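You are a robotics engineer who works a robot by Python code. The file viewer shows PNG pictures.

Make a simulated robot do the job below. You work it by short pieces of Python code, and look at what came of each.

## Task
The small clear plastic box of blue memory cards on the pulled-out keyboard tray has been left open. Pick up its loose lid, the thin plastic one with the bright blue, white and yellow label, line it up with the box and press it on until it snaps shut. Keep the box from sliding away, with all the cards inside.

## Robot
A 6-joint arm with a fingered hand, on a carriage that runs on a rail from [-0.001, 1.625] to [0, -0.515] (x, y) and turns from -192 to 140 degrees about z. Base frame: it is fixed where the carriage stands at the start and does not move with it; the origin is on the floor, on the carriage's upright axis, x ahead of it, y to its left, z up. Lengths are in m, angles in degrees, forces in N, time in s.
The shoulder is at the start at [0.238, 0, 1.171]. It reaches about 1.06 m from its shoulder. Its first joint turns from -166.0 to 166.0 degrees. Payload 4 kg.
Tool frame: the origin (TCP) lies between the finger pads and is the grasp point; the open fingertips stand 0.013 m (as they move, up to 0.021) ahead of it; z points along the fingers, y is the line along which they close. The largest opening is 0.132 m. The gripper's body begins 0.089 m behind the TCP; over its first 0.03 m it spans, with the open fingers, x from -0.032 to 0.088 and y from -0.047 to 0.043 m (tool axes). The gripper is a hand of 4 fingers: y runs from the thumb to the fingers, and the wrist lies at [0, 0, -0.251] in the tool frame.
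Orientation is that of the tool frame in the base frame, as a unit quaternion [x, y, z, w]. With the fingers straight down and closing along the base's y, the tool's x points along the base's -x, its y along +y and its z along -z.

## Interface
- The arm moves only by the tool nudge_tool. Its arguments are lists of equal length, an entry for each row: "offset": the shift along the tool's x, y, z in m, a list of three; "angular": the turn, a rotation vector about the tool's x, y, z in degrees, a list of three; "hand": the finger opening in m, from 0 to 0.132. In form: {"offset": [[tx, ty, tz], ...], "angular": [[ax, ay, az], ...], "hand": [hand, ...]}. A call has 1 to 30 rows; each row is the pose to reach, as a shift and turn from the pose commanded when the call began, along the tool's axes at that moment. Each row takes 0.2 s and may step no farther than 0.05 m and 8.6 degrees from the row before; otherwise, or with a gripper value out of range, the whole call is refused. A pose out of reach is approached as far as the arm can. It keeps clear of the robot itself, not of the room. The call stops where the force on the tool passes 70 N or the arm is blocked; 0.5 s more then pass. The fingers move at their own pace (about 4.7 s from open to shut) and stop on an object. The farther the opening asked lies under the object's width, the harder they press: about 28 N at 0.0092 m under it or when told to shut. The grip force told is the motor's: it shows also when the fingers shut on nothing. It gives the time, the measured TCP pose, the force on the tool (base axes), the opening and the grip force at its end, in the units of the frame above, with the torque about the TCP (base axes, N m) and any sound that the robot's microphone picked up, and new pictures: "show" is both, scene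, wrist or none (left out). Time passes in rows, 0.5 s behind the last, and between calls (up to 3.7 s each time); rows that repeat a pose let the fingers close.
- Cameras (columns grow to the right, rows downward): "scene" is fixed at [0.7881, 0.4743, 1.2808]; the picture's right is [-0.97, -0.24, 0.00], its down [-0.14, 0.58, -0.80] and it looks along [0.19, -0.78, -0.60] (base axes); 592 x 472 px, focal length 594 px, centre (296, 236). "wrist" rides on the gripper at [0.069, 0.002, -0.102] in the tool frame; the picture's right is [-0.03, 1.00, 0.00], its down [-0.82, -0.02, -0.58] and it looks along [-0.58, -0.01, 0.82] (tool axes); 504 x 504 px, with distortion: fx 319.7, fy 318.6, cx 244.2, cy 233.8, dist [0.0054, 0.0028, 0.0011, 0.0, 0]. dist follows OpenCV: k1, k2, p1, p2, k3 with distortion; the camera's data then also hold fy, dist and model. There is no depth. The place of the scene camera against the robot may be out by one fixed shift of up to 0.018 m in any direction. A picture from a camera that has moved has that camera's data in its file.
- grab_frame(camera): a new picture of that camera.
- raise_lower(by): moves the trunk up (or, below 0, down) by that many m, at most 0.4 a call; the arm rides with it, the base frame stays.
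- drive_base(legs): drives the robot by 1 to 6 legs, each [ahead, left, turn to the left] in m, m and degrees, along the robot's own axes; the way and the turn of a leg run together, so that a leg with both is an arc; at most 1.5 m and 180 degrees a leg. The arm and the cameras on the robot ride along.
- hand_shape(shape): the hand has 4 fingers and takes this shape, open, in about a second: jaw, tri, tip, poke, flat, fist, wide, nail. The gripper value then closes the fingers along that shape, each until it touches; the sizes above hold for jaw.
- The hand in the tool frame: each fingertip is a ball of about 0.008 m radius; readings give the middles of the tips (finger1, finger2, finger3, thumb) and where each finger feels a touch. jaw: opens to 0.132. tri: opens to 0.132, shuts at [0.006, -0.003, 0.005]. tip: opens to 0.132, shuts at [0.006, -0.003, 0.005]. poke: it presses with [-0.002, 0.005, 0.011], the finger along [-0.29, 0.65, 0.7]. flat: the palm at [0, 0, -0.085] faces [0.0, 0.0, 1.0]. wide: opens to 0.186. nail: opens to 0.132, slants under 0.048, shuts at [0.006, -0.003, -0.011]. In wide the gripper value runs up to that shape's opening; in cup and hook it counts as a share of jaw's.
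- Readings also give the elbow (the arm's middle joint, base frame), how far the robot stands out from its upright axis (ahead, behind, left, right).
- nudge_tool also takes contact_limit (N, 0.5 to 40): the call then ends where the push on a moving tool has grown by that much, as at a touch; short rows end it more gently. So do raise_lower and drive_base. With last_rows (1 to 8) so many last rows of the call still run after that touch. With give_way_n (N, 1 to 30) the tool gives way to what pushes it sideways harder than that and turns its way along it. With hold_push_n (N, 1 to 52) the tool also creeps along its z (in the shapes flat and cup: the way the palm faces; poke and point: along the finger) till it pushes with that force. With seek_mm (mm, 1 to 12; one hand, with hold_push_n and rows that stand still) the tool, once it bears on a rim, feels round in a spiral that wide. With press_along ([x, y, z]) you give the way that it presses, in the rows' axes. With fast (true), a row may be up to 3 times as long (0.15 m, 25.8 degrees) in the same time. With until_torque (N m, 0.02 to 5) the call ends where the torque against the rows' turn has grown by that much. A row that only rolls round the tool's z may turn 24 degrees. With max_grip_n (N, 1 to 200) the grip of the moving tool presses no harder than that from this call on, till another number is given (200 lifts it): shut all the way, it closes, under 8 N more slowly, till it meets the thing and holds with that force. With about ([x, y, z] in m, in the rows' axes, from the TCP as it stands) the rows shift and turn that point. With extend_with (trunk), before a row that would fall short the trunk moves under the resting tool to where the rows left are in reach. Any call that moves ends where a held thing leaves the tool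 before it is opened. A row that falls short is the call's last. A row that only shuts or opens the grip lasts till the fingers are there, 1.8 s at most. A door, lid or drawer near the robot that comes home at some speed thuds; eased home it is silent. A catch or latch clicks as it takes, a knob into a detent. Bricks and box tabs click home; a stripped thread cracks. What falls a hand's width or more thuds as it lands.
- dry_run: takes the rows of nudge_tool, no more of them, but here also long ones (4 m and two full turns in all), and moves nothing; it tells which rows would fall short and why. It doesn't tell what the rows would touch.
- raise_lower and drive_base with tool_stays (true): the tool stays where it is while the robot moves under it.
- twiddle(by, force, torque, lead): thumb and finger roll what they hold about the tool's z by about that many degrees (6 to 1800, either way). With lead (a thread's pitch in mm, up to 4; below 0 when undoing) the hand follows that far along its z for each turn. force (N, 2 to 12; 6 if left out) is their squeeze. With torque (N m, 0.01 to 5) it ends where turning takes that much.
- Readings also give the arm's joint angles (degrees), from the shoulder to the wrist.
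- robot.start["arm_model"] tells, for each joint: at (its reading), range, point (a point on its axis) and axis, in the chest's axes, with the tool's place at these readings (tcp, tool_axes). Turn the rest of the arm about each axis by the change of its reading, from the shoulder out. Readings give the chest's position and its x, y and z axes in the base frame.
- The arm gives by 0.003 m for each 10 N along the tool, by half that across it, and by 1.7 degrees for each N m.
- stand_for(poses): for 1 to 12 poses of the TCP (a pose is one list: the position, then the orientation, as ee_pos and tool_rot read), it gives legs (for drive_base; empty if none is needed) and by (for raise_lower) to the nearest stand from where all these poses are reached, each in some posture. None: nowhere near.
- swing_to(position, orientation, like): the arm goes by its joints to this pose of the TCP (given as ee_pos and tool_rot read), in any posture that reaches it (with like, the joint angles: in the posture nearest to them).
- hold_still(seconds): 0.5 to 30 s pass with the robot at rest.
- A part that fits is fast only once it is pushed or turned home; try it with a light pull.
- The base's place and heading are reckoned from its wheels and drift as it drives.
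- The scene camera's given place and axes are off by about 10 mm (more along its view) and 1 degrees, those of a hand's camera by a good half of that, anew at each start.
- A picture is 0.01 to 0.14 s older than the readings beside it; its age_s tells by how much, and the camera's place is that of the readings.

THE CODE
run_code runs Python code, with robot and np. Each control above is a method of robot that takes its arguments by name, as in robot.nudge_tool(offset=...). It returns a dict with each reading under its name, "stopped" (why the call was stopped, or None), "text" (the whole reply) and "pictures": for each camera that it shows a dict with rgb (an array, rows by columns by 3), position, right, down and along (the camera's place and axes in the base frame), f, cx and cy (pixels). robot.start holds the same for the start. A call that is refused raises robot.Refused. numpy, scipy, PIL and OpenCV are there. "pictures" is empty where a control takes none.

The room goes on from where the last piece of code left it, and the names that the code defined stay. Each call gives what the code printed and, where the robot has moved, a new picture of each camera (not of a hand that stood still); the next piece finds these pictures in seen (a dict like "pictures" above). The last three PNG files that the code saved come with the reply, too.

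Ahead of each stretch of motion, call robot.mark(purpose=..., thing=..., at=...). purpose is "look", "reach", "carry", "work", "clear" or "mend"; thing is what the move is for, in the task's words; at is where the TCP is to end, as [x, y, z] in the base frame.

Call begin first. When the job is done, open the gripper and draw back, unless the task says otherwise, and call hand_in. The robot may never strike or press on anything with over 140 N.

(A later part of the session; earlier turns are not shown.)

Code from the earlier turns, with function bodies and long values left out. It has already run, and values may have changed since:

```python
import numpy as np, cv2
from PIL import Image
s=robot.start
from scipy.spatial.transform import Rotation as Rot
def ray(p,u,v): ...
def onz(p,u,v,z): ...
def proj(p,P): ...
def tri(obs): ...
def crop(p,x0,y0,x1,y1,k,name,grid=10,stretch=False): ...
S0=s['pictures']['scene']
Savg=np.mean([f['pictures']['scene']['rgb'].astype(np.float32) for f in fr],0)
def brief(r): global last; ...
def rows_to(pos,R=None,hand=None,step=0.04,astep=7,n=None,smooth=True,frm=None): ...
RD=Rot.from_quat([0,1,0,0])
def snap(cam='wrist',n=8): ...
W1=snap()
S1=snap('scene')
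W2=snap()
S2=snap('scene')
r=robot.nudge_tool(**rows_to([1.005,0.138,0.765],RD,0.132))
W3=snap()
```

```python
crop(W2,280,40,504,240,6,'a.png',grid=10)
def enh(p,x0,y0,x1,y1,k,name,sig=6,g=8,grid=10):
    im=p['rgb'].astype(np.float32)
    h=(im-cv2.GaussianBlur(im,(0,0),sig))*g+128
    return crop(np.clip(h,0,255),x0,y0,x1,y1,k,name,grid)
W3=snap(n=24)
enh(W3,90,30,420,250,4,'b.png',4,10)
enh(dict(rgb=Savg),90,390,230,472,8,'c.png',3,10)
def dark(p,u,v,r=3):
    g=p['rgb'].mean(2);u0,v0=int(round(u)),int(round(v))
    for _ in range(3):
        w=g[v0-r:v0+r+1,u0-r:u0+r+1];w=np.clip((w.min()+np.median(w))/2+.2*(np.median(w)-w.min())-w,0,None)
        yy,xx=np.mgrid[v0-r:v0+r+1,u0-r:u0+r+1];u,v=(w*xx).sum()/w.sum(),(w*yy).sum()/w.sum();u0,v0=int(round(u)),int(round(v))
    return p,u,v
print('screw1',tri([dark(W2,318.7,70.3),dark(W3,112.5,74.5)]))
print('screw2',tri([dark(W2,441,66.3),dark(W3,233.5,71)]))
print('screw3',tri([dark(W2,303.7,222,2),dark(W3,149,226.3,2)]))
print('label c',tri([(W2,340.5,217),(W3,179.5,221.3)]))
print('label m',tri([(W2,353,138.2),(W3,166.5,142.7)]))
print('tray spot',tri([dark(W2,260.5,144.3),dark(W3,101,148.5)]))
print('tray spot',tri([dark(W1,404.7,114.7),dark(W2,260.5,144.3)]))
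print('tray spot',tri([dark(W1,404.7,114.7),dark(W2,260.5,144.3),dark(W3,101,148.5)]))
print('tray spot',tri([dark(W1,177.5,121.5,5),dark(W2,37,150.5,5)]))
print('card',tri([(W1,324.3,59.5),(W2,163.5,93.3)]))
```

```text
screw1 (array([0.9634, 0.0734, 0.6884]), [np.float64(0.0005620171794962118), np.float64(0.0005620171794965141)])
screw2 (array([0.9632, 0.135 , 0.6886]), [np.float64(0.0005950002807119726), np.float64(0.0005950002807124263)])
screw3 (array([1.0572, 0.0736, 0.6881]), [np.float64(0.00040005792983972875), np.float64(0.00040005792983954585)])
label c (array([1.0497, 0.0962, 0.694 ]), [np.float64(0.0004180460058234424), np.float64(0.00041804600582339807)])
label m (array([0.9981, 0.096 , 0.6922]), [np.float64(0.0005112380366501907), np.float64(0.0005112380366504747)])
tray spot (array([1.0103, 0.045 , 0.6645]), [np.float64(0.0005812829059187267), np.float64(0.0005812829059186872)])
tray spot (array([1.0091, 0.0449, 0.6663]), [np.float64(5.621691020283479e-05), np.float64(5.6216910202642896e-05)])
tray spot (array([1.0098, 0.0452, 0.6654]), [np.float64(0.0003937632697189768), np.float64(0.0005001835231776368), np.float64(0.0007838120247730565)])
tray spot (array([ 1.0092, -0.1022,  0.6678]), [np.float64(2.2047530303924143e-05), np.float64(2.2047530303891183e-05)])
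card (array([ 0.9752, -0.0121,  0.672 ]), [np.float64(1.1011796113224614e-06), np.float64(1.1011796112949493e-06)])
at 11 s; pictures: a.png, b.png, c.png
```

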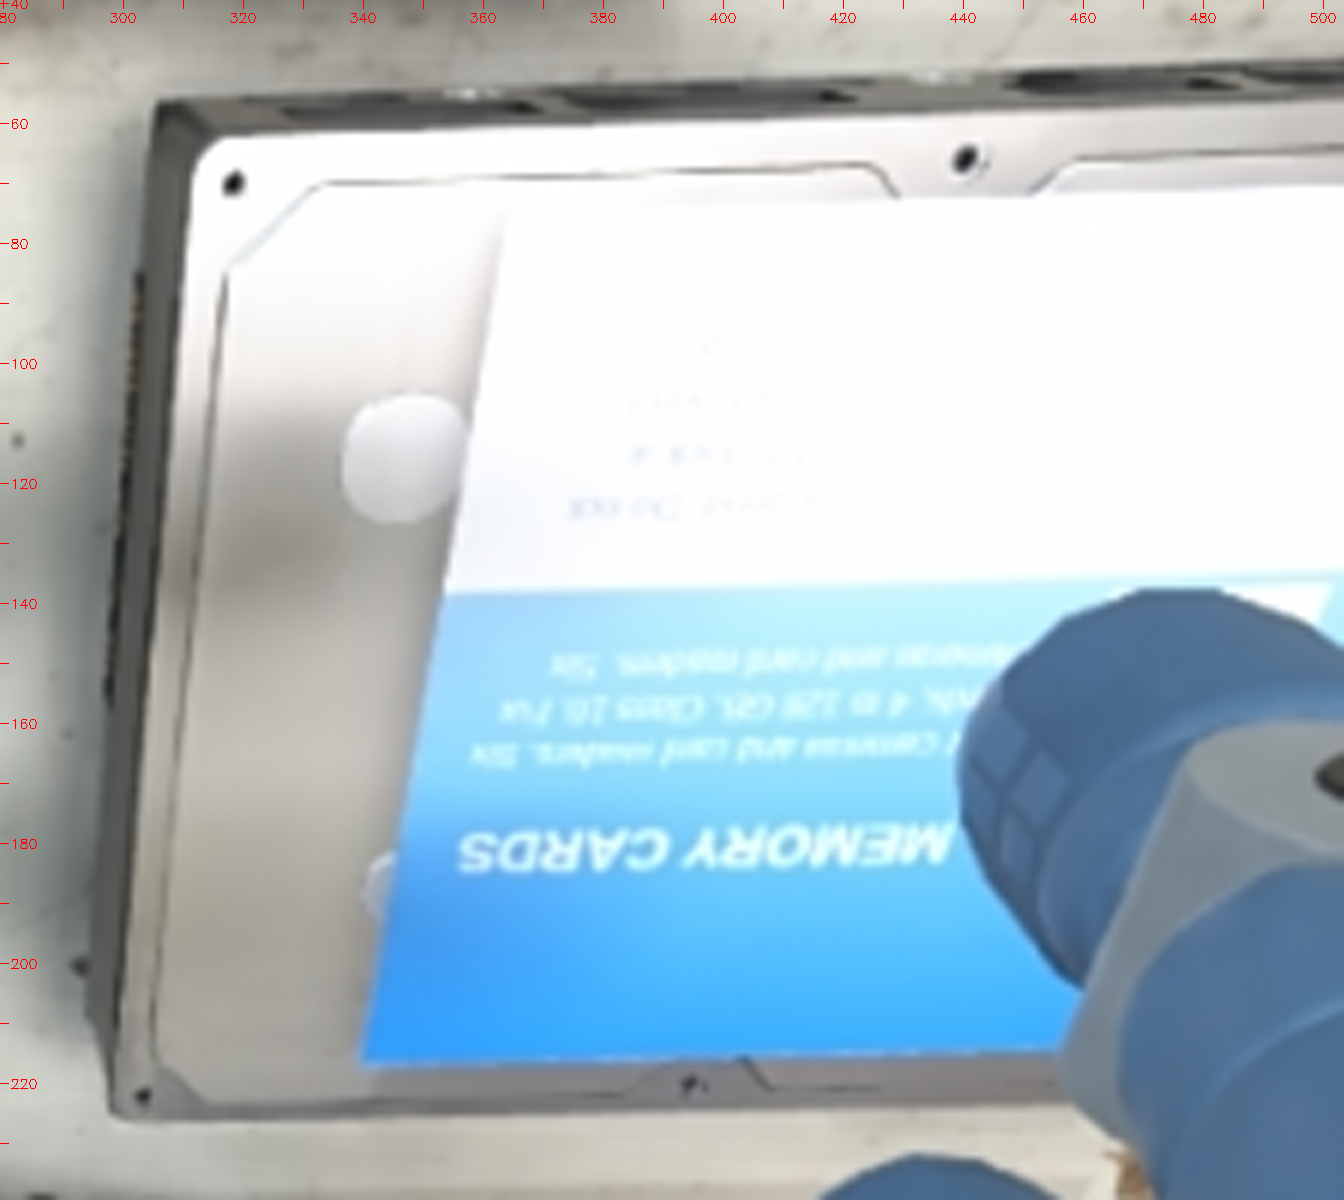

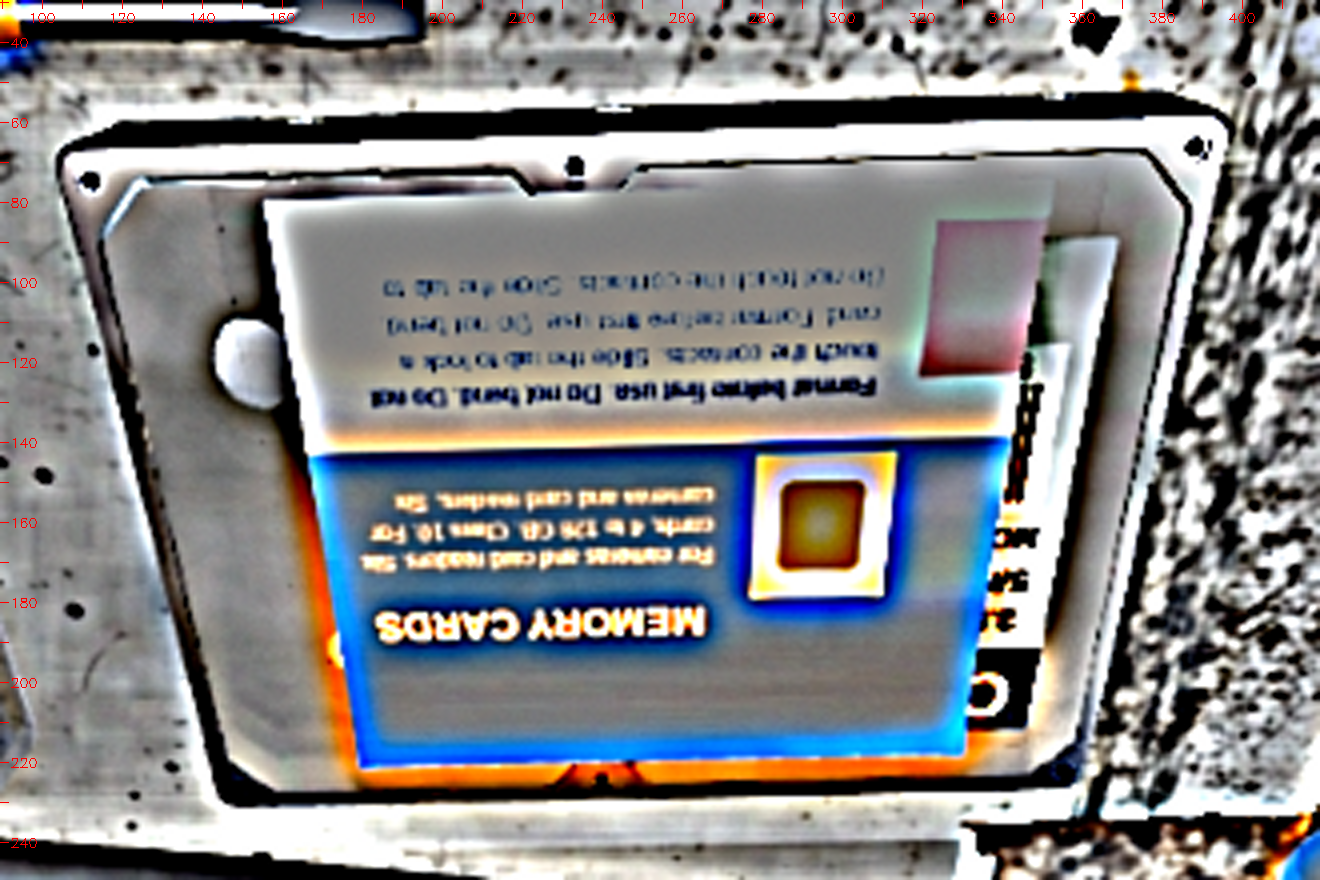

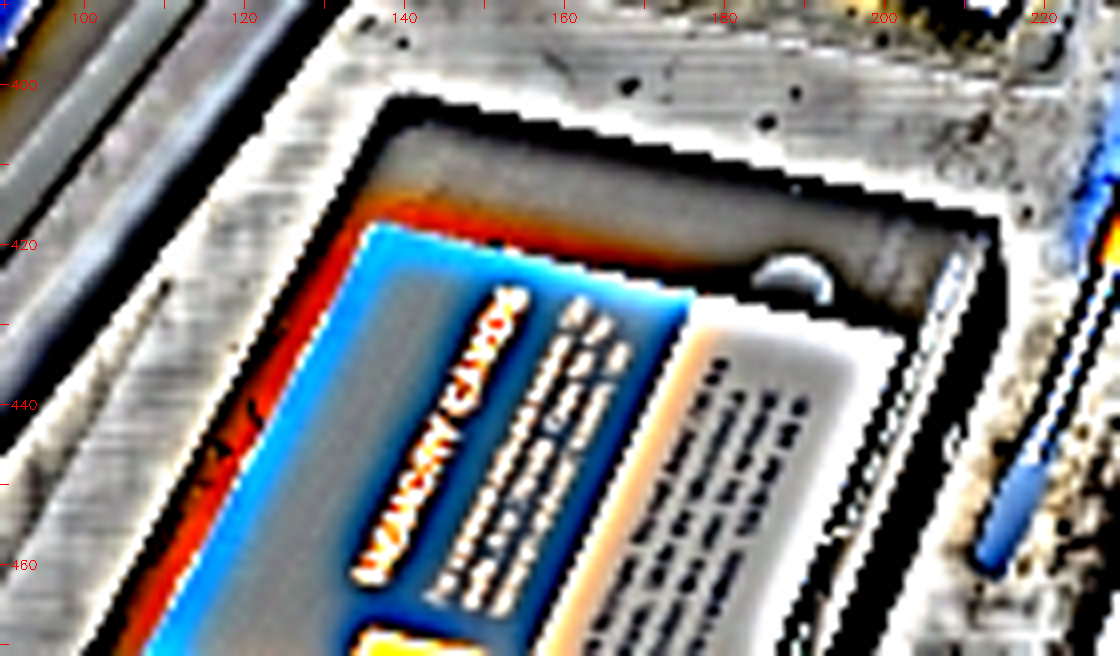

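```python
def rect(p,z,xr,yr,res=0.00015):
    xs=np.arange(xr[0],xr[1],res);ys=np.arange(yr[0],yr[1],res)
    Y,X=np.meshgrid(ys,xs)
    P=np.stack([X.ravel(),Y.ravel(),np.full(X.size,z)],1)-p['position']
    c=np.stack([P@p['right'],P@p['down'],P@p['along']],1);x=c[:,0]/c[:,2];y=c[:,1]/c[:,2]
    k1,k2,p1,p2,k3=p.get('dist',np.zeros(5));r2=x*x+y*y;k=1+k1*r2+k2*r2*r2
    xd=x*k+2*p1*x*y+p2*(r2+2*x*x);yd=y*k+p1*(r2+2*y*y)+2*p2*x*y
    u=(xd*p['f']+p['cx']).reshape(X.shape).astype(np.float32);v=(yd*p.get('fy',p['f'])+p['cy']).reshape(X.shape).astype(np.float32)
    return cv2.remap(p['rgb'].astype(np.float32),u,v,cv2.INTER_CUBIC),xs,ys
def saverect(im,xs,ys,name):
    c=np.clip(im,0,255).astype(np.uint8)
    if c.ndim==2:c=np.dstack([c]*3)
    c=c.copy();res=xs[1]-xs[0]
    for m in range(int(np.ceil(ys[0]*100)),int(ys[-1]*100)+1):
        X=int((m/100-ys[0])/res);cv2.line(c,(X,0),(X,10),(255,0,0),1);cv2.putText(c,str(m*10),(X-14,24),0,.45,(255,0,0),1)
    for m in range(int(np.ceil(xs[0]*100)),int(xs[-1]*100)+1):
        Y=int((m/100-xs[0])/res);cv2.line(c,(0,Y),(10,Y),(255,0,0),1);cv2.putText(c,str(m*10),(12,Y+5),0,.45,(255,0,0),1)
    Image.fromarray(c).save(name)
for p,n in((W3,'a.png'),(W2,'b.png')):
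    im,xs,ys=rect(p,0.693,(0.945,1.075),(0.055,0.23))
    g=im.mean(2);g=cv2.GaussianBlur(g,(0,0),sigmaX=2,sigmaY=6)
    gx=cv2.Sobel(g,cv2.CV_32F,1,0)/8
    saverect(128+gx*500,xs,ys,n)
im,xs,ys=rect(W3,0.693,(0.945,1.075),(0.055,0.23))
saverect((im-110)*2.2,xs,ys,'c.png')
```

```text
at 11 s; pictures: a.png, b.png, c.png
```

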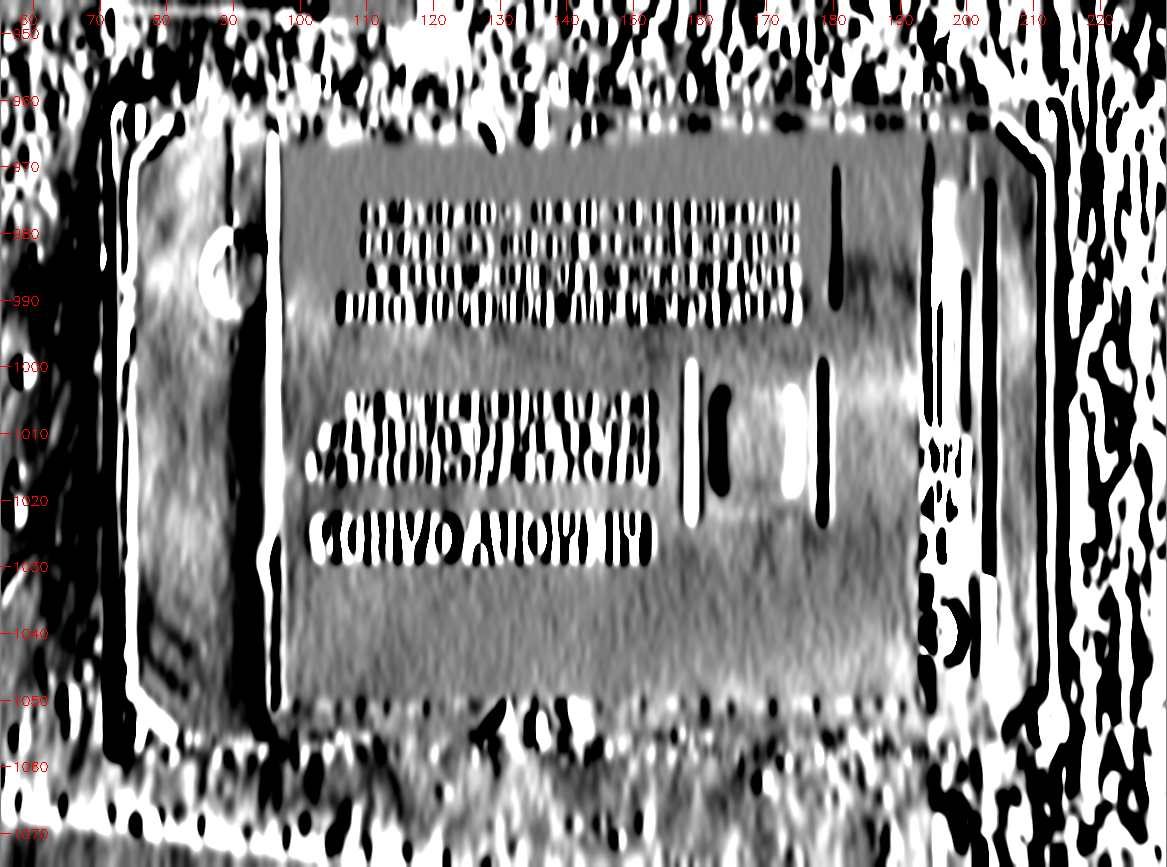

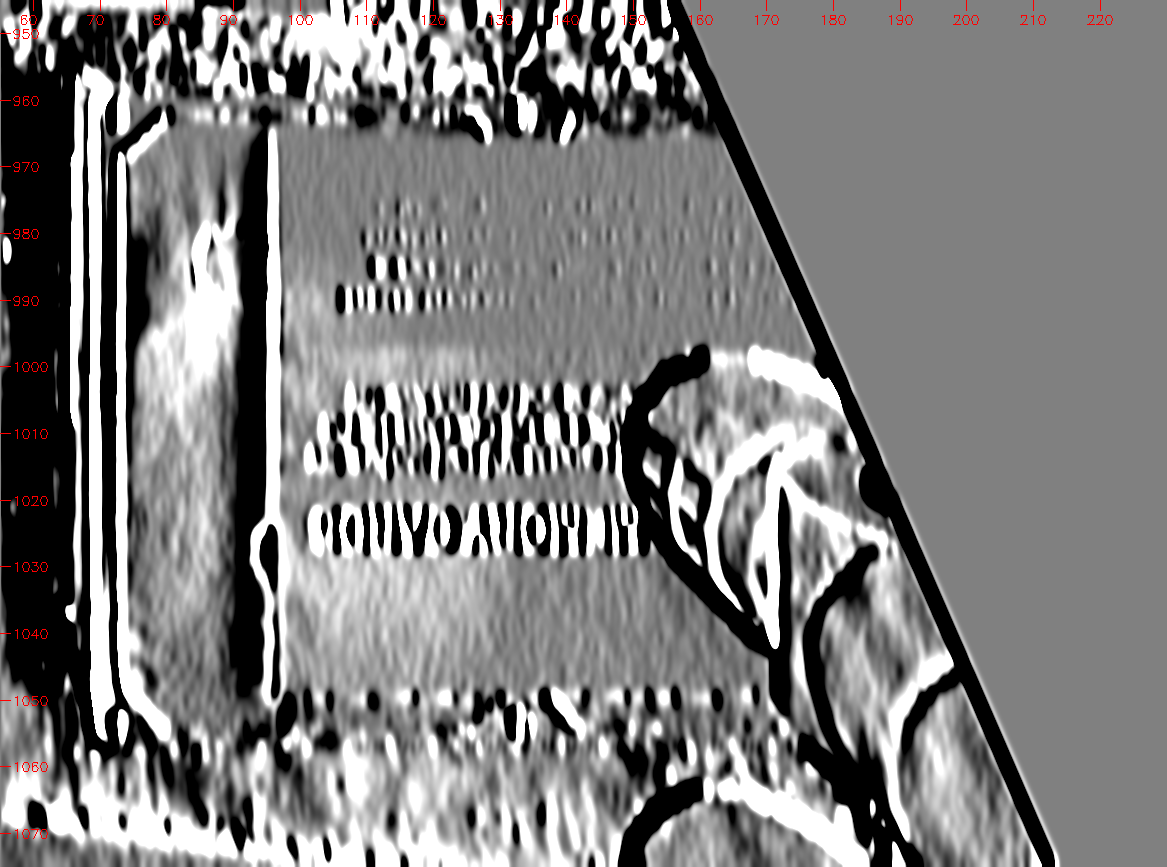

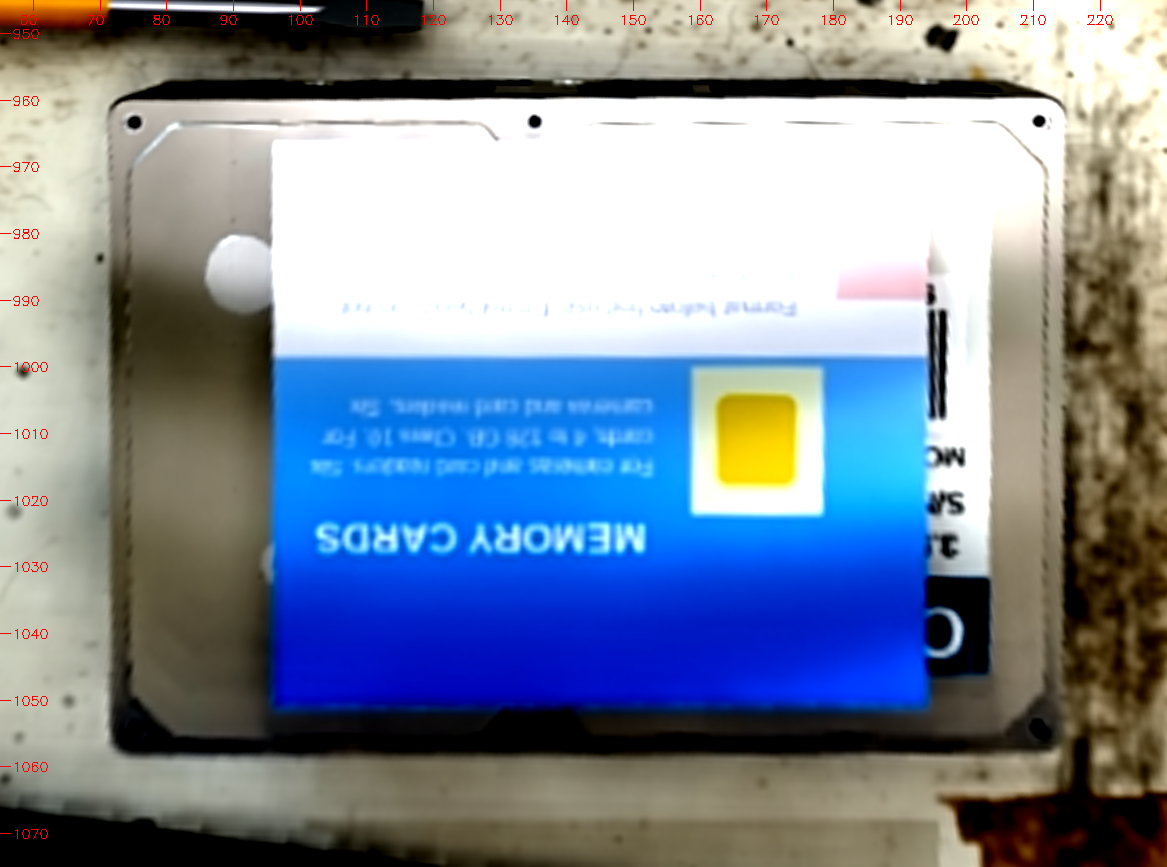

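```python
for p,n in((W1,'a.png'),(W2,'b.png')):
    im,xs,ys=rect(p,0.68,(0.945,1.08),(-0.1,0.05),0.000125)
    g=im.mean(2);m=(g>150).astype(np.float32)
    bg=cv2.GaussianBlur(g*m,(0,0),40)/(cv2.GaussianBlur(m,(0,0),40)+1e-3)
    saverect(128+(im-bg[...,None])*7,xs,ys,n)
def tool2base(p,P): return p['ee']+Rot.from_quat(p['q']).apply(P)
c=cv2.resize(W3['rgb'],None,fx=2.4,fy=2.4,interpolation=cv2.INTER_CUBIC).clip(0,255).astype(np.uint8).copy()
def ballring(p,C,r):
    d=C-p['position'];L=np.linalg.norm(d);d/=L;a=np.cross(d,[1,0,0]);a/=np.linalg.norm(a);b=np.cross(d,a)
    t=np.linspace(0,2*np.pi,60);return proj(p,C+r*(np.outer(np.cos(t),a)+np.outer(np.sin(t),b)))
for C in tool2base(W3,W3['tips']):
    cv2.polylines(c,[((ballring(W3,C,0.008)+.5)*2.4).astype(np.int32)],True,(255,0,0),1)
Image.fromarray(c).save('c.png')
for p in (W1,W2,W3):
    R=Rot.from_quat(p['q']).inv();print(R.apply(p['position']-p['ee']),R.apply(p['right']),R.apply(p['along']))
```

```text
[ 0.0687  0.0018 -0.101 ] [-0.0256  0.9997 -0.0007] [-0.5747 -0.0142  0.8184]
[ 0.0681  0.0025 -0.1021] [-0.0246  0.9997  0.0026] [-0.5757 -0.0163  0.8175]
[ 0.0676  0.0024 -0.1025] [-0.0259  0.9997  0.0028] [-0.5759 -0.0171  0.8174]
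at 11 s; pictures: a.png, b.png, c.png
```

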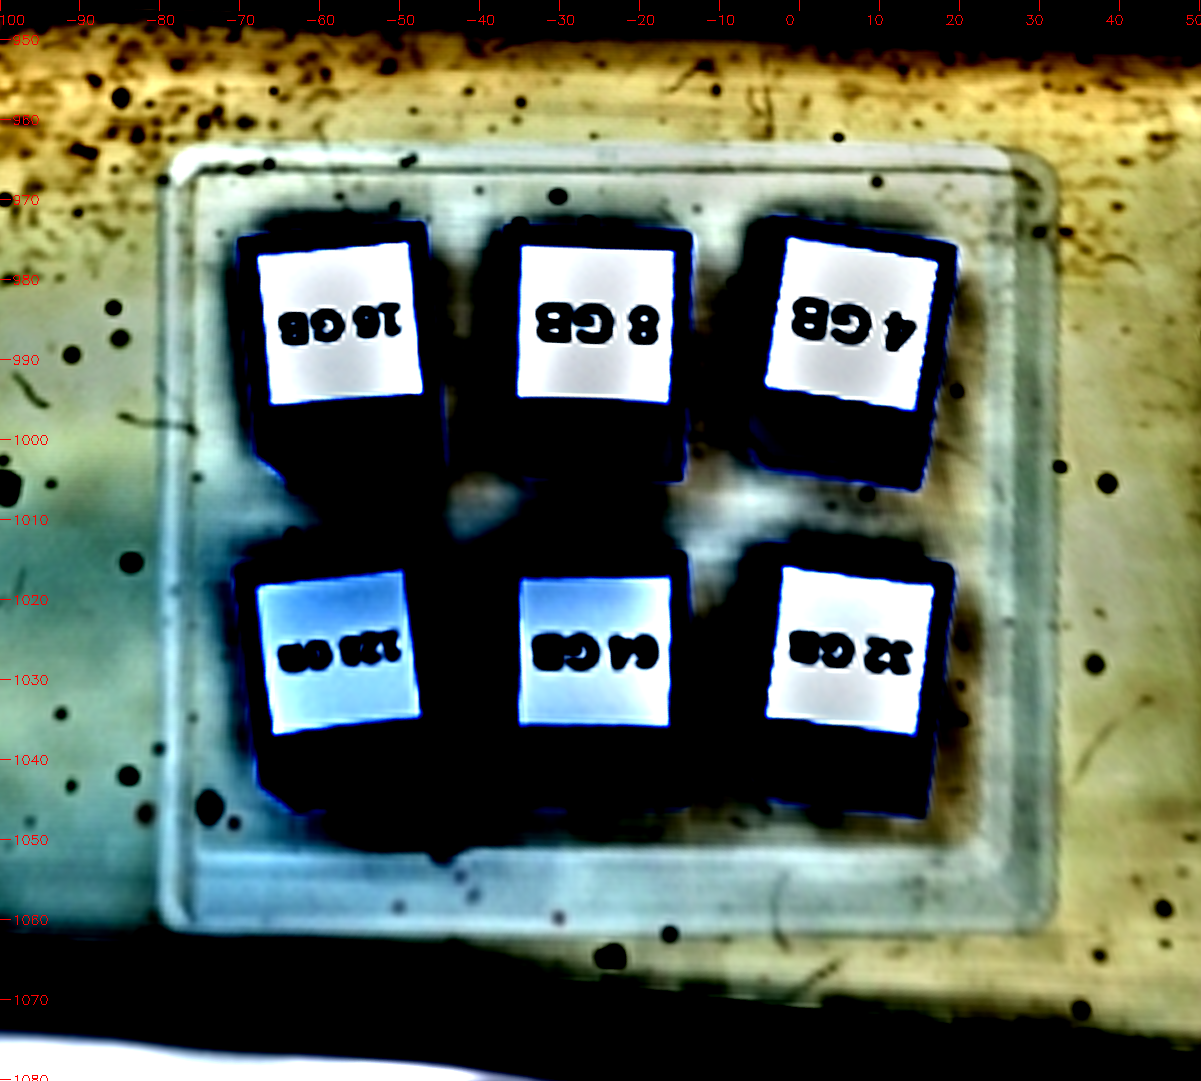

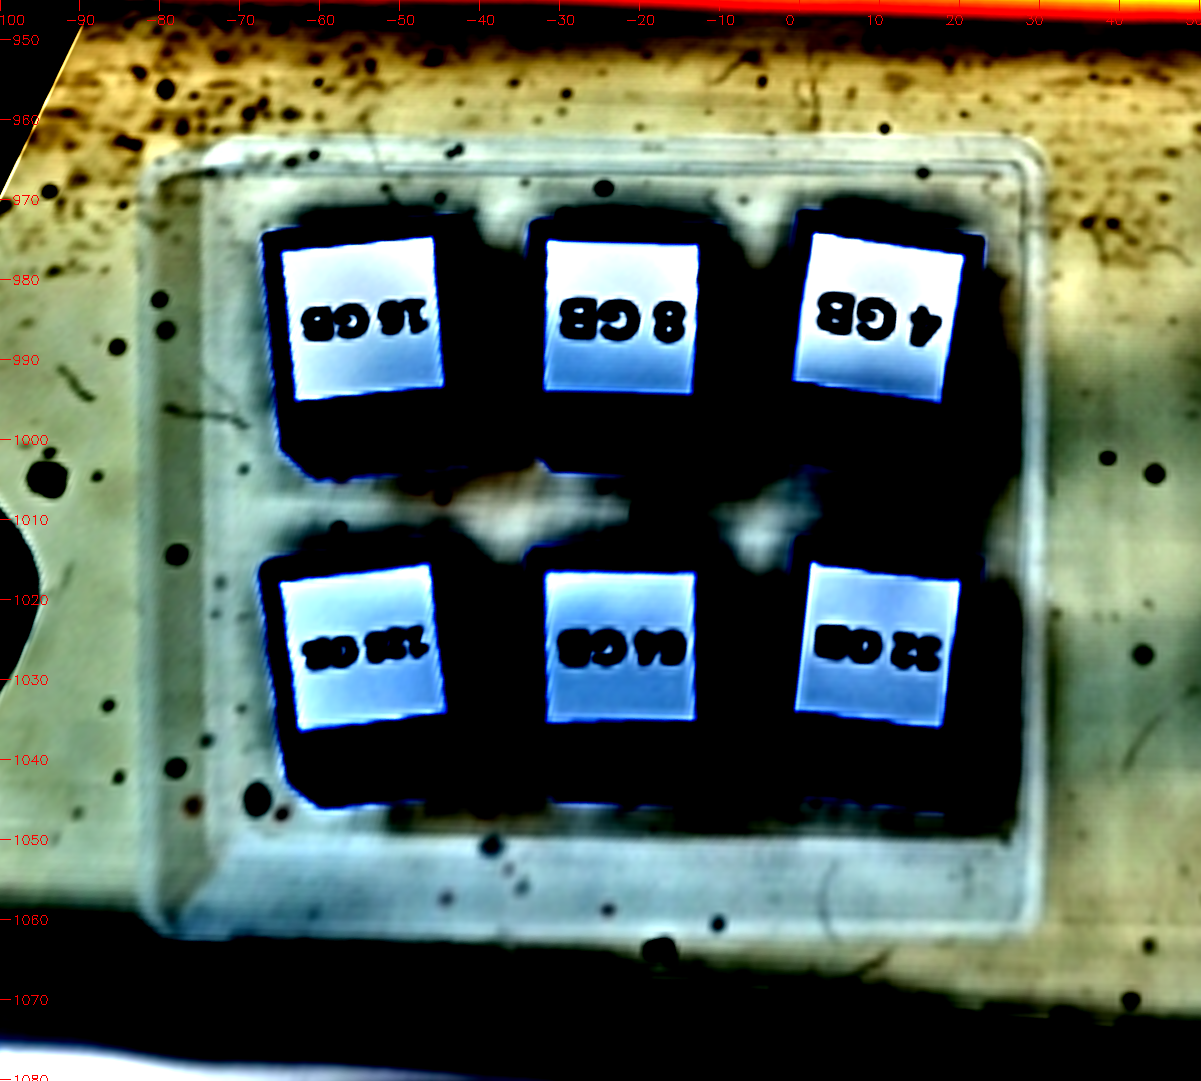

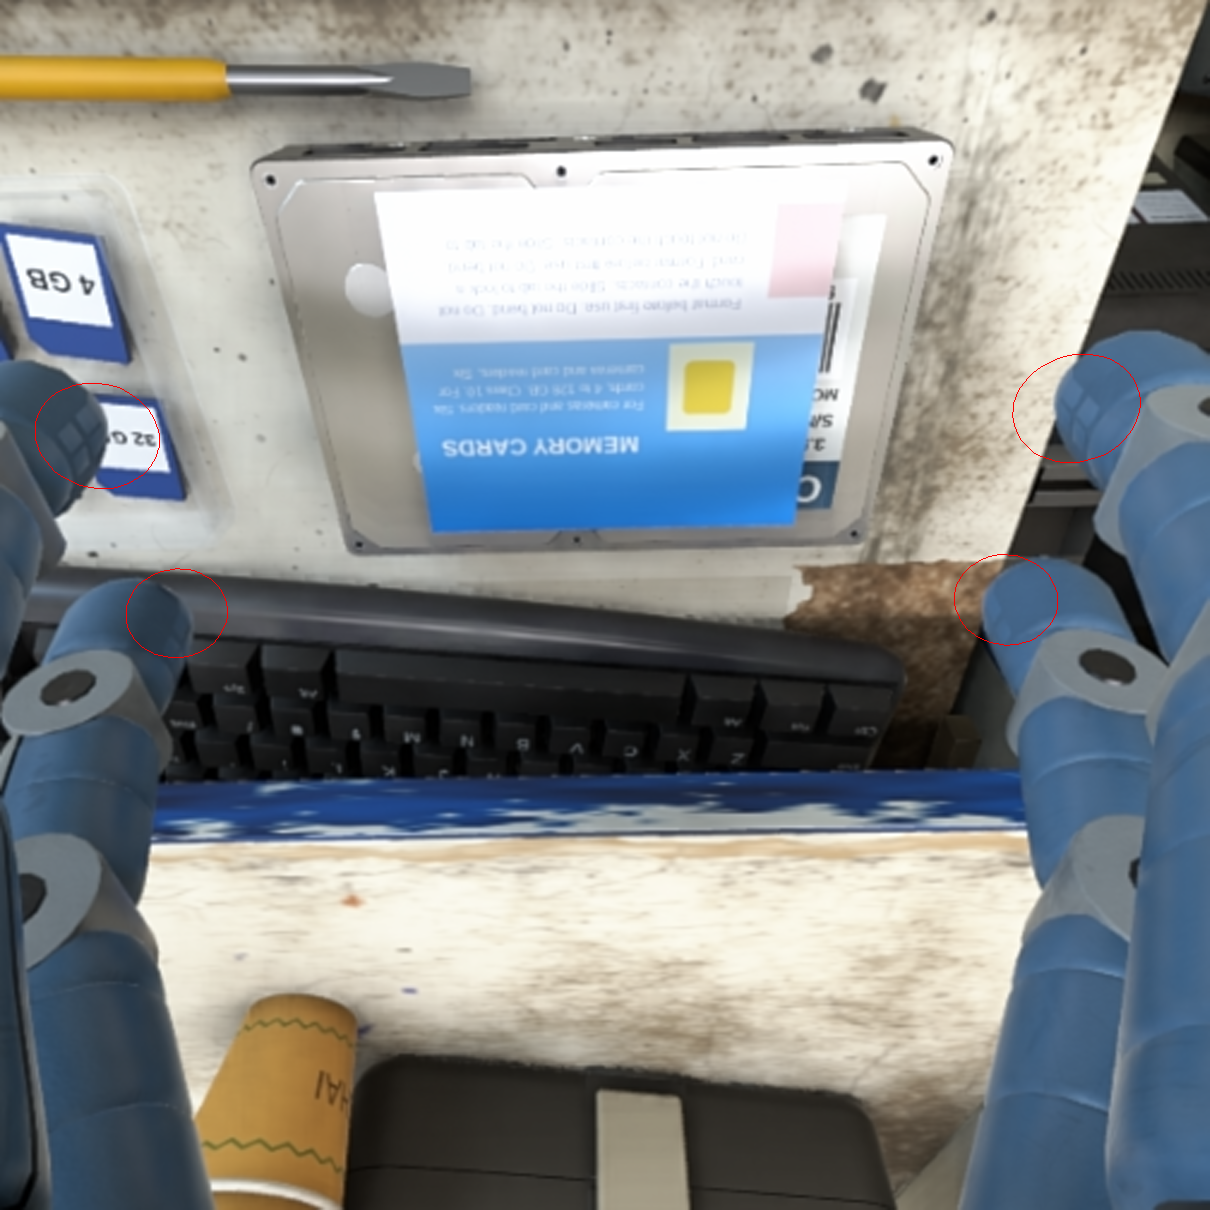

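```python
def over(p,x0,y0,x1,y1,k,name,curves):
    c=crop(p,x0,y0,x1,y1,k,name)
    for cu in curves:
        cv2.polylines(c,[np.round((cu+.5-[x0,y0])*k).astype(np.int32)],True,(255,0,0),1)
    Image.fromarray(c).save(name);return c
S0=dict(S0);S0['rgb']=Savg;S0['ee']=np.array(s['ee_pos']);S0['q']=np.array(s['tool_rot']);S0['tips']=np.array(s['fingertips'])
over(S1,140,200,280,350,7,'a.png',[ballring(S1,C,.008) for C in tool2base(S1,S1['tips'])])
over(S2,120,270,260,420,7,'b.png',[ballring(S2,C,.008) for C in tool2base(S2,S2['tips'])])
a=crop(W3,0,130,100,420,4,'c.png');b=crop(W3,404,130,504,420,4,'c.png')
c0=over(S0,410,0,500,100,5,'c.png',[ballring(S0,C,.008) for C in tool2base(S0,S0['tips'])])
Image.fromarray(np.hstack([a,b,np.vstack([c0,np.zeros((a.shape[0]-c0.shape[0],c0.shape[1],3),np.uint8)])])).save('c.png')
```

```text
at 11 s; pictures: a.png, b.png, c.png
```

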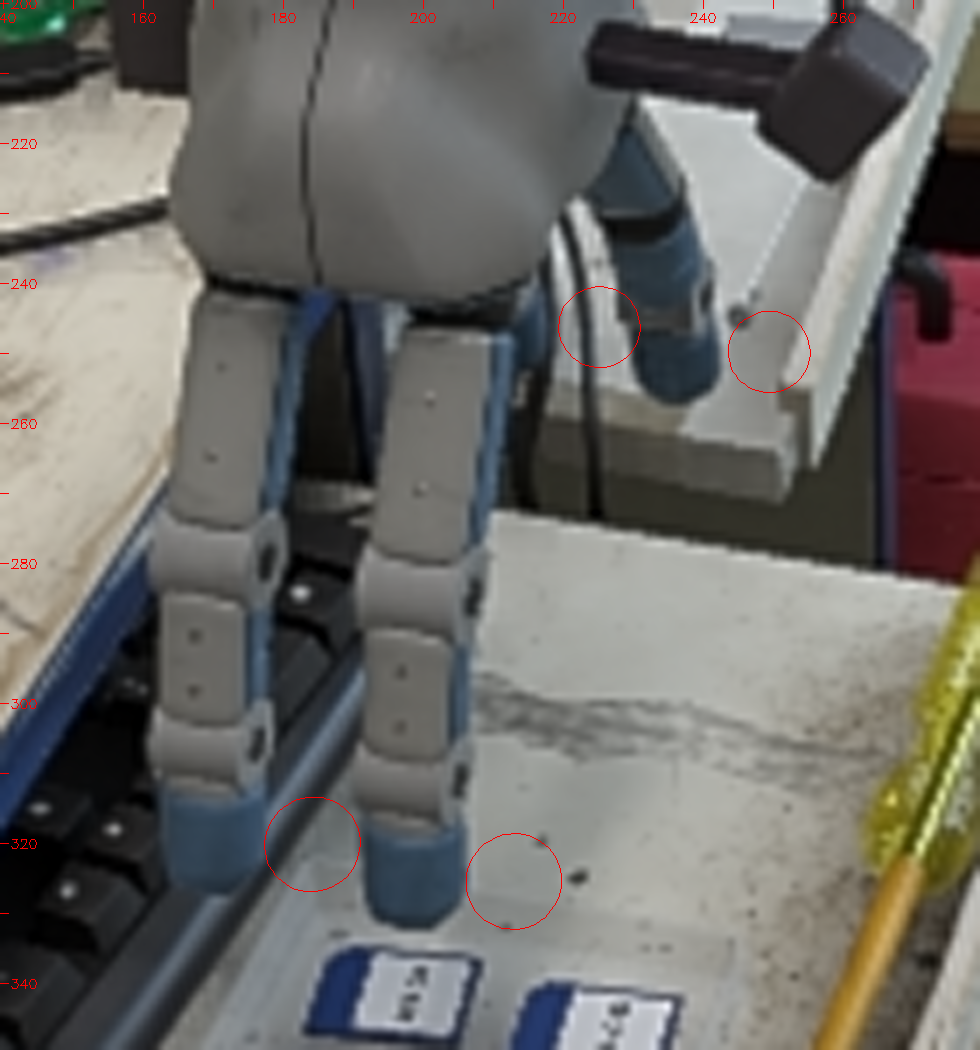

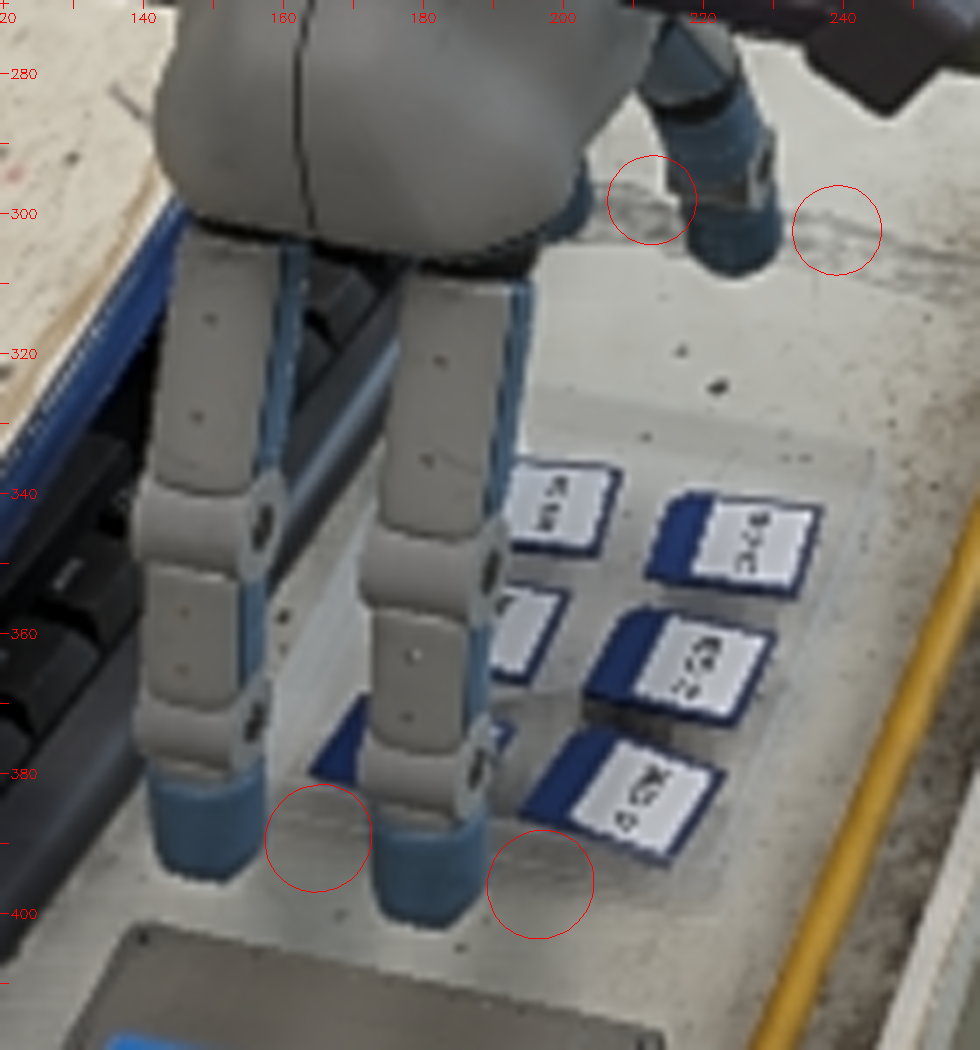

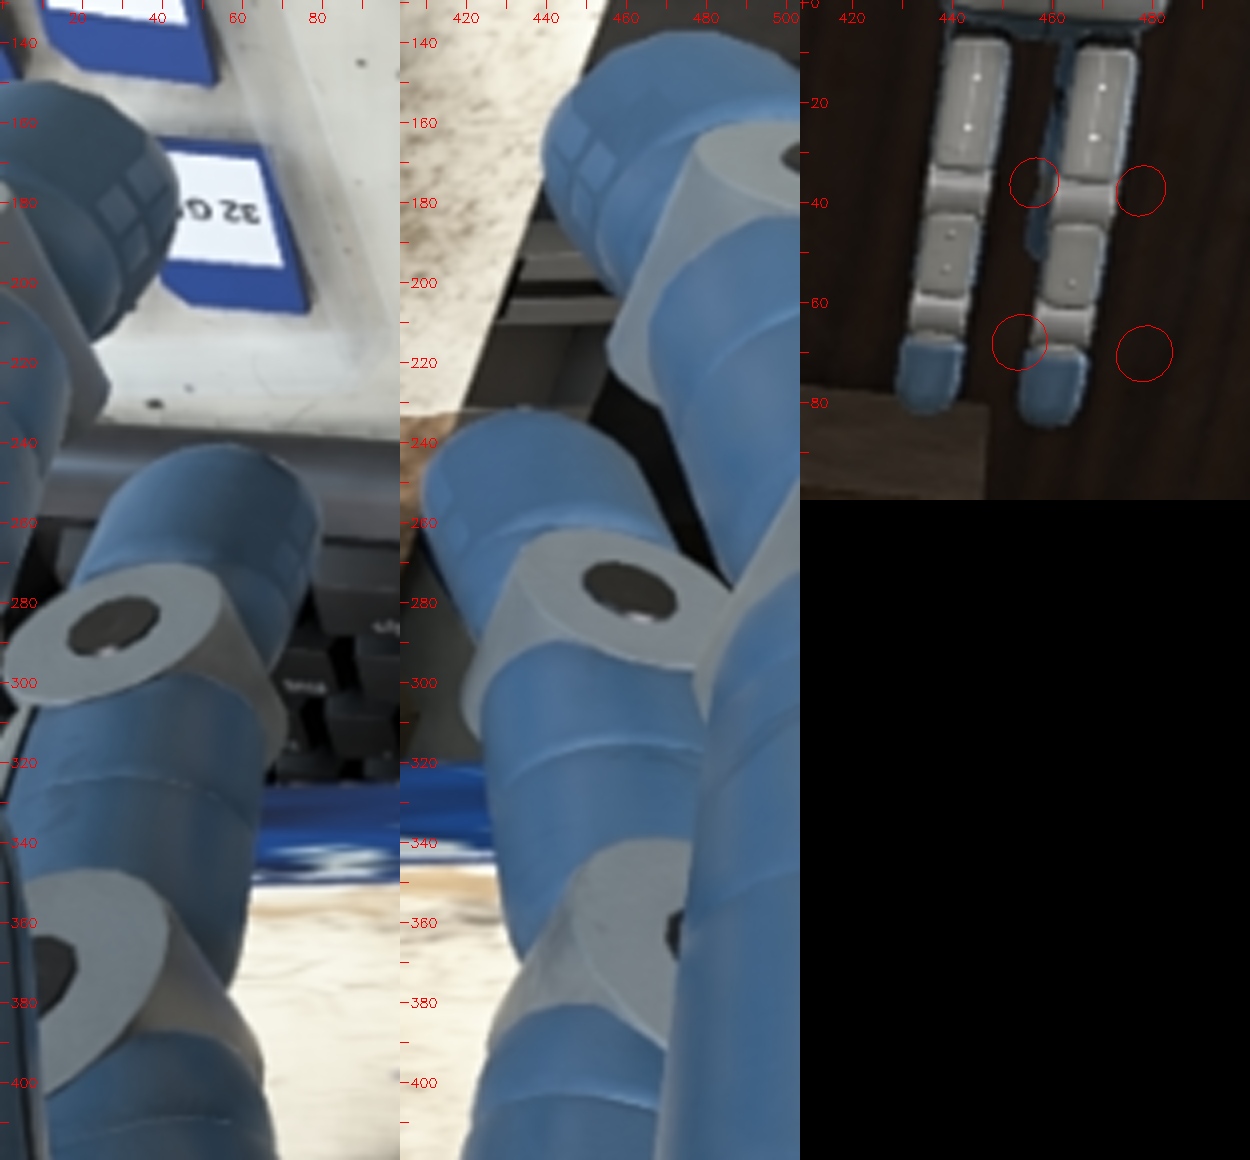

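```python
from scipy.optimize import least_squares
from scipy import ndimage as ndi
def blobs(p,thr=6,s1=1.0,s2=2.5):
    g=p['rgb'].mean(2).astype(np.float32);d=cv2.GaussianBlur(g,(0,0),s2)-cv2.GaussianBlur(g,(0,0),s1)
    mx=(d==ndi.maximum_filter(d,7))&(d>thr);out=[]
    for v,u in zip(*np.nonzero(mx)):
        if u<6 or v<6 or u>g.shape[1]-7 or v>g.shape[0]-7: continue
        ring=np.array([g[v+int(round(5*np.sin(t))),u+int(round(5*np.cos(t)))] for t in np.linspace(0,6.28,16,endpoint=False)])
        if ring.min()<130 or np.ptp(ring)>25: continue
        du=(d[v,u+1]-d[v,u-1])/2/(2*d[v,u]-d[v,u+1]-d[v,u-1]);dv=(d[v+1,u]-d[v-1,u])/2/(2*d[v,u]-d[v+1,u]-d[v-1,u])
        out.append((u+du,v+dv))
    return np.array(out)
views=[W1,W2,W3]
def tracks(views,z,tol=0.002):
    T=[]
    for i,p in enumerate(views):
        for uv in blobs(p):
            X=onz(p,*uv,z)
            if not(0.94<X[0]<1.085 and -0.19<X[1]<0.26): continue
            for t in T:
                if np.linalg.norm(t['X']-X)<tol and i not in t['o']: t['o'][i]=uv;break
            else: T.append(dict(X=X,o={i:uv},plane='tray'))
    return [t for t in T if len(t['o'])>1]
T=tracks(views,0.666);print(len(T),[tuple(t['o']) for t in T])
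def add(o,plane=None,sc=None):
    X,_=tri([(views[i],*uv) for i,uv in o.items()]) if len(o)>1 else (onz(views[list(o)[0]],*list(o.values())[0],.69),0)
    t=dict(X=X,o={i:np.array(uv) for i,uv in o.items()},plane=plane)
    if sc is not None:t['s']=np.array(sc)
    T.append(t)
add({1:dark(W2,318.7,70.3)[1:],2:dark(W3,112.5,74.5)[1:]},'drive',dark(S0,211,418.6,1)[1:])
add({1:dark(W2,441,66.3)[1:],2:dark(W3,233.5,71)[1:]},'drive',dark(S0,193,463,1)[1:])
add({1:dark(W2,303.7,222,2)[1:],2:dark(W3,149,226.3,2)[1:]},'drive',dark(S0,140,403.5,1)[1:])
add({1:dark(W2,394.5,220,2)[1:],2:dark(W3,240,224.3,2)[1:]},'drive',dark(S0,117,446,1)[1:])
# scene specks
for suv,wuv in [((222,324.7),(177.5,121.5)),((217,319.7),(167.5,139)),((168,400),(393,151)),((185.3,404.8),(404.7,114.7)),((189,401),(396,111.7)),((160,357.5),(296,202)),((212,332),(205.5,136.3))]:
    pass
# label text patches by matching rectified pictures
i2,xs,ys=rect(W2,0.693,(0.945,1.075),(0.055,0.23),0.0001);i3,_,_=rect(W3,0.693,(0.945,1.075),(0.055,0.23),0.0001)
def hp(im): 
    g=im[...,0];return g-cv2.GaussianBlur(g,(0,0),15)
h2,h3=hp(i2),hp(i3)
for x,y in [(1.026,.11),(1.026,.125),(1.026,.14),(1.011,.112),(1.011,.125),(1.011,.138)]:
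    i,j=int((x-xs[0])/1e-4),int((y-ys[0])/1e-4)
    m=cv2.matchTemplate(h2[i-80:i+81,j-80:j+81],h3[i-55:i+56,j-55:j+56],cv2.TM_CCOEFF_NORMED);a,b=np.unravel_index(m.argmax(),m.shape)
    print(a-25,b-25,m.max())
    add({1:proj(W2,[xs[i+a-25],ys[j+b-25],.693])[0],2:proj(W3,[xs[i],ys[j],.693])[0]},'label')
add({1:(340.5,217),2:(179.5,221.3)},'label',(135.8,417))
print([ (uv,onz(S0,*uv,.66)) for uv in [(222,324.7),(217,319.7),(168,400),(185.3,404.8),(189,401),(160,357.5),(212,332)]])
print([ (uv,onz(W1,*uv,.666)) for uv in [(177.5,121.5),(167.5,139),(393,151),(404.7,114.7),(396,111.7),(296,202),(205.5,136.3)]])
```

```text
37 [(0, 1), (0, 1), (0, 1, 2), (0, 1, 2), (0, 1), (0, 1, 2), (0, 2), (0, 1), (0, 1, 2), (0, 1, 2), (0, 1), (0, 1), (0, 1), (0, 1), (0, 1), (0, 1, 2), (0, 1, 2), (0, 1), (0, 1, 2), (0, 1), (0, 1), (0, 1, 2), (0, 1, 2), (1, 2), (1, 2), (1, 2), (1, 2), (1, 2), (1, 2), (1, 2), (1, 2), (1, 2), (1, 2), (1, 2), (1, 2), (1, 2), (1, 2)]
-13 -2 0.9616419
-13 -2 0.98452336
-13 -2 0.95129603
-11 -1 0.9339868
-13 -1 0.9439908
-12 -2 0.95141786
[((222, 324.7), array([ 1.0363, -0.0935,  0.66  ])), ((217, 319.7), array([ 1.0468, -0.1014,  0.66  ])), ((168, 400), array([1.0589, 0.0487, 0.66  ])), ((185.3, 404.8), array([1.0347, 0.0504, 0.66  ])), ((189, 401), array([1.0324, 0.0438, 0.66  ])), ((160, 357.5), array([ 1.098 , -0.0145,  0.66  ])), ((212, 332), array([ 1.0454, -0.0764,  0.66  ]))]
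[((177.5, 121.5), array([ 1.0096, -0.1028,  0.666 ])), ((167.5, 139), array([ 1.021 , -0.1112,  0.666 ])), ((393, 151), array([1.0335, 0.0435, 0.666 ])), ((404.7, 114.7), array([1.0091, 0.0451, 0.666 ])), ((396, 111.7), array([1.0071, 0.039 , 0.666 ])), ((296, 202), array([ 1.0724, -0.0209,  0.666 ])), ((205.5, 136.3), array([ 1.0198, -0.0853,  0.666 ]))]
at 11 s; pictures: none, as the robot has not moved
```

```python
for suv,wuv in [((222,324.7),(177.5,121.5)),((217,319.7),(167.5,139)),((168,400),(393,151)),((185.3,404.8),(404.7,114.7)),((189,401),(396,111.7)),((160,357.5),(296,202)),((212,332),(205.5,136.3))]:
    for t in T:
        if 0 in t['o'] and np.linalg.norm(t['o'][0]-wuv)<2: t['s']=np.array(dark(S0,*suv,1)[1:]);print('ok',t['s'])
def axes(p):
    M=np.stack([p['right'],p['down'],p['along']],1);return Rot.from_matrix(M)
def mk(p,pos,R):
    q=dict(p);M=R.as_matrix();q.update(position=pos,right=M[:,0],down=M[:,1],along=M[:,2]);return q
allw=[W1,W2,W3]
mp0=np.mean([Rot.from_quat(p['q']).inv().apply(p['position']-p['ee']) for p in allw],0)
mR0=Rot.concatenate([Rot.from_quat(p['q']).inv()*axes(p) for p in allw]).mean()
stips=[(S1,1,(170,320.2)),(S1,0,(198.3,325.3)),(S1,3,(236,251.3)),(S2,1,(148.8,387.7)),(S2,0,(180.5,394.3)),(S2,3,(224.3,302.7)),(S0,1,(435,76.5)),(S0,0,(460,79))]
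wt={3:[(44.3,176),(39.5,164.5)],2:[(79.7,258),(76,249),(67,242)],1:[(409,252),(412,241),(421,234)],0:[(439,168),(443,156)]}
def fit(useW=1,useS=1):
    nv=len(views)
    def unpack(x):
        mp=mp0+x[0:3];mR=mR0*Rot.from_rotvec(x[3:6])
        sc=mk(S0,S0['position']+x[6:9],axes(S0)*Rot.from_rotvec(x[9:12]))
        zs=dict(zip(('tray','drive','label'),x[12:15]));n=x[15:15+6*nv].reshape(nv,6);X=x[15+6*nv:].reshape(-1,3)
        cams=[]
        for p,e in zip(views,n):
            R=Rot.from_rotvec(e[3:])*Rot.from_quat(p['q']);cams.append(mk(p,p['ee']+e[:3]+R.apply(mp),R*mR))
        return mp,mR,sc,zs,n,X,cams
    def res(x,parts=False):
        mp,mR,sc,zs,n,X,cams=unpack(x);r={}
        a=[]
        for i,c in enumerate(cams):
            idx=[k for k,t in enumerate(T) if i in t['o']];a.append((proj(c,X[idx])-np.array([T[k]['o'][i] for k in idx])).ravel()/0.2)
        r['pix']=np.concatenate(a)
        idx=[k for k,t in enumerate(T) if 's' in t];r['sc']=(proj(sc,X[idx])-np.array([T[k]['s'] for k in idx])).ravel()/0.3
        r['pl']=np.array([(X[k,2]-zs[t['plane']])/1e-4 for k,t in enumerate(T) if t['plane']])
        r['st']=useS*np.concatenate([proj(sc,tool2base(p,p['tips'][k]))[0]-uv for p,k,uv in stips])/0.6
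        wc=mk(W3,mp,mR);a=[]
        for k,l in wt.items():
            for uv in l:
                o,d=ray(wc,*uv);a.append((np.linalg.norm(np.cross(W3['tips'][k]-o,d))-0.008)/0.0007)
        r['wt']=useW*np.array(a)
        r['pr']=np.concatenate([x[0:3]/.008,x[3:6]/.012,x[6:9]/.02,x[9:12]/.02,(n[:,:3]/.0005).ravel(),(n[:,3:]/.002).ravel()])
        return r if parts else np.concatenate(list(r.values()))
    x0=np.concatenate([np.zeros(12),[.666,.688,.693],np.zeros(6*nv),np.concatenate([t['X'] for t in T])])
    o=least_squares(res,x0,x_scale=1e-3,loss='soft_l1',max_nfev=40)
    mp,mR,sc,zs,n,X,cams=unpack(o.x)
    print('mount',o.x[:3],np.degrees(o.x[3:6]),'scene',o.x[6:9],np.degrees(o.x[9:12]),zs);print(n);print({k:round(float(np.sqrt(np.mean(v**2))),2) for k,v in res(o.x,True).items()})
    return unpack(o.x)
_=fit(0,1);_=fit(1,0);mp,mR,SC,zs,nn,XX,cams=fit()
```

```text
ok [168.2209 400.1727]
ok [185.287 405.   ]
ok [189. 401.]
ok [211.822 332.   ]
mount [-0.0055 -0.0004  0.0093] [-0.3455  0.1053 -0.0261] scene [-0.0121  0.0133  0.0092] [ 0.4373  0.8732 -0.4281] {'tray': np.float64(0.6567285165899753), 'drive': np.float64(0.6802458647656363), 'label': np.float64(0.6847301223180419)}
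[[-0.0003 -0.0002 -0.0005  0.0005 -0.     -0.0004]
 [ 0.0007  0.0005 -0.0001  0.      0.      0.0002]
 [-0.0001 -0.0002  0.0007 -0.0006 -0.0001  0.0003]]
{'pix': 0.68, 'sc': 0.57, 'pl': 0.23, 'st': 0.92, 'wt': 0.0, 'pr': 0.59}
mount [-0.006   0.0002  0.0096] [-0.3469  0.1197 -0.0287] scene [-0.0112  0.0144  0.0097] [ 0.4272  0.8999 -0.5028] {'tray': np.float64(0.6563740685853486), 'drive': np.float64(0.679899080271219), 'label': np.float64(0.6843904258753325)}
[[-0.0003 -0.0002 -0.0005  0.0005 -0.     -0.0004]
 [ 0.0007  0.0005 -0.0001 -0.      0.      0.0002]
 [-0.0002 -0.0002  0.0007 -0.0006 -0.0001  0.0003]]
{'pix': 0.68, 'sc': 0.56, 'pl': 0.23, 'st': 0.0, 'wt': 0.32, 'pr': 0.6}
mount [-0.0056  0.0001  0.0094] [-0.3441  0.1161 -0.0042] scene [-0.0121  0.0132  0.0106] [ 0.353   0.8678 -0.4407] {'tray': np.float64(0.6569066881495329), 'drive': np.float64(0.6803992068694433), 'label': np.float64(0.684882657198519)}
[[-0.0004 -0.0002 -0.0004  0.0005 -0.     -0.0004]
 [ 0.0006  0.0004  0.     -0.0001 -0.      0.0002]
 [-0.0002 -0.0004  0.0008 -0.0008 -0.0001  0.0003]]
{'pix': 0.68, 'sc': 0.58, 'pl': 0.23, 'st': 0.94, 'wt': 0.37, 'pr': 0.61}
at 11 s; pictures: none, as the robot has not moved
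```

```python
import matplotlib; 
```

```text
Traceback (most recent call last):
  File "code16", line 2, in <module>
    import matplotlib;
    ^^^^^^^^^^^^^^^^^
ModuleNotFoundError: No module named 'matplotlib'
at 11 s; pictures: none, as the robot has not moved
```

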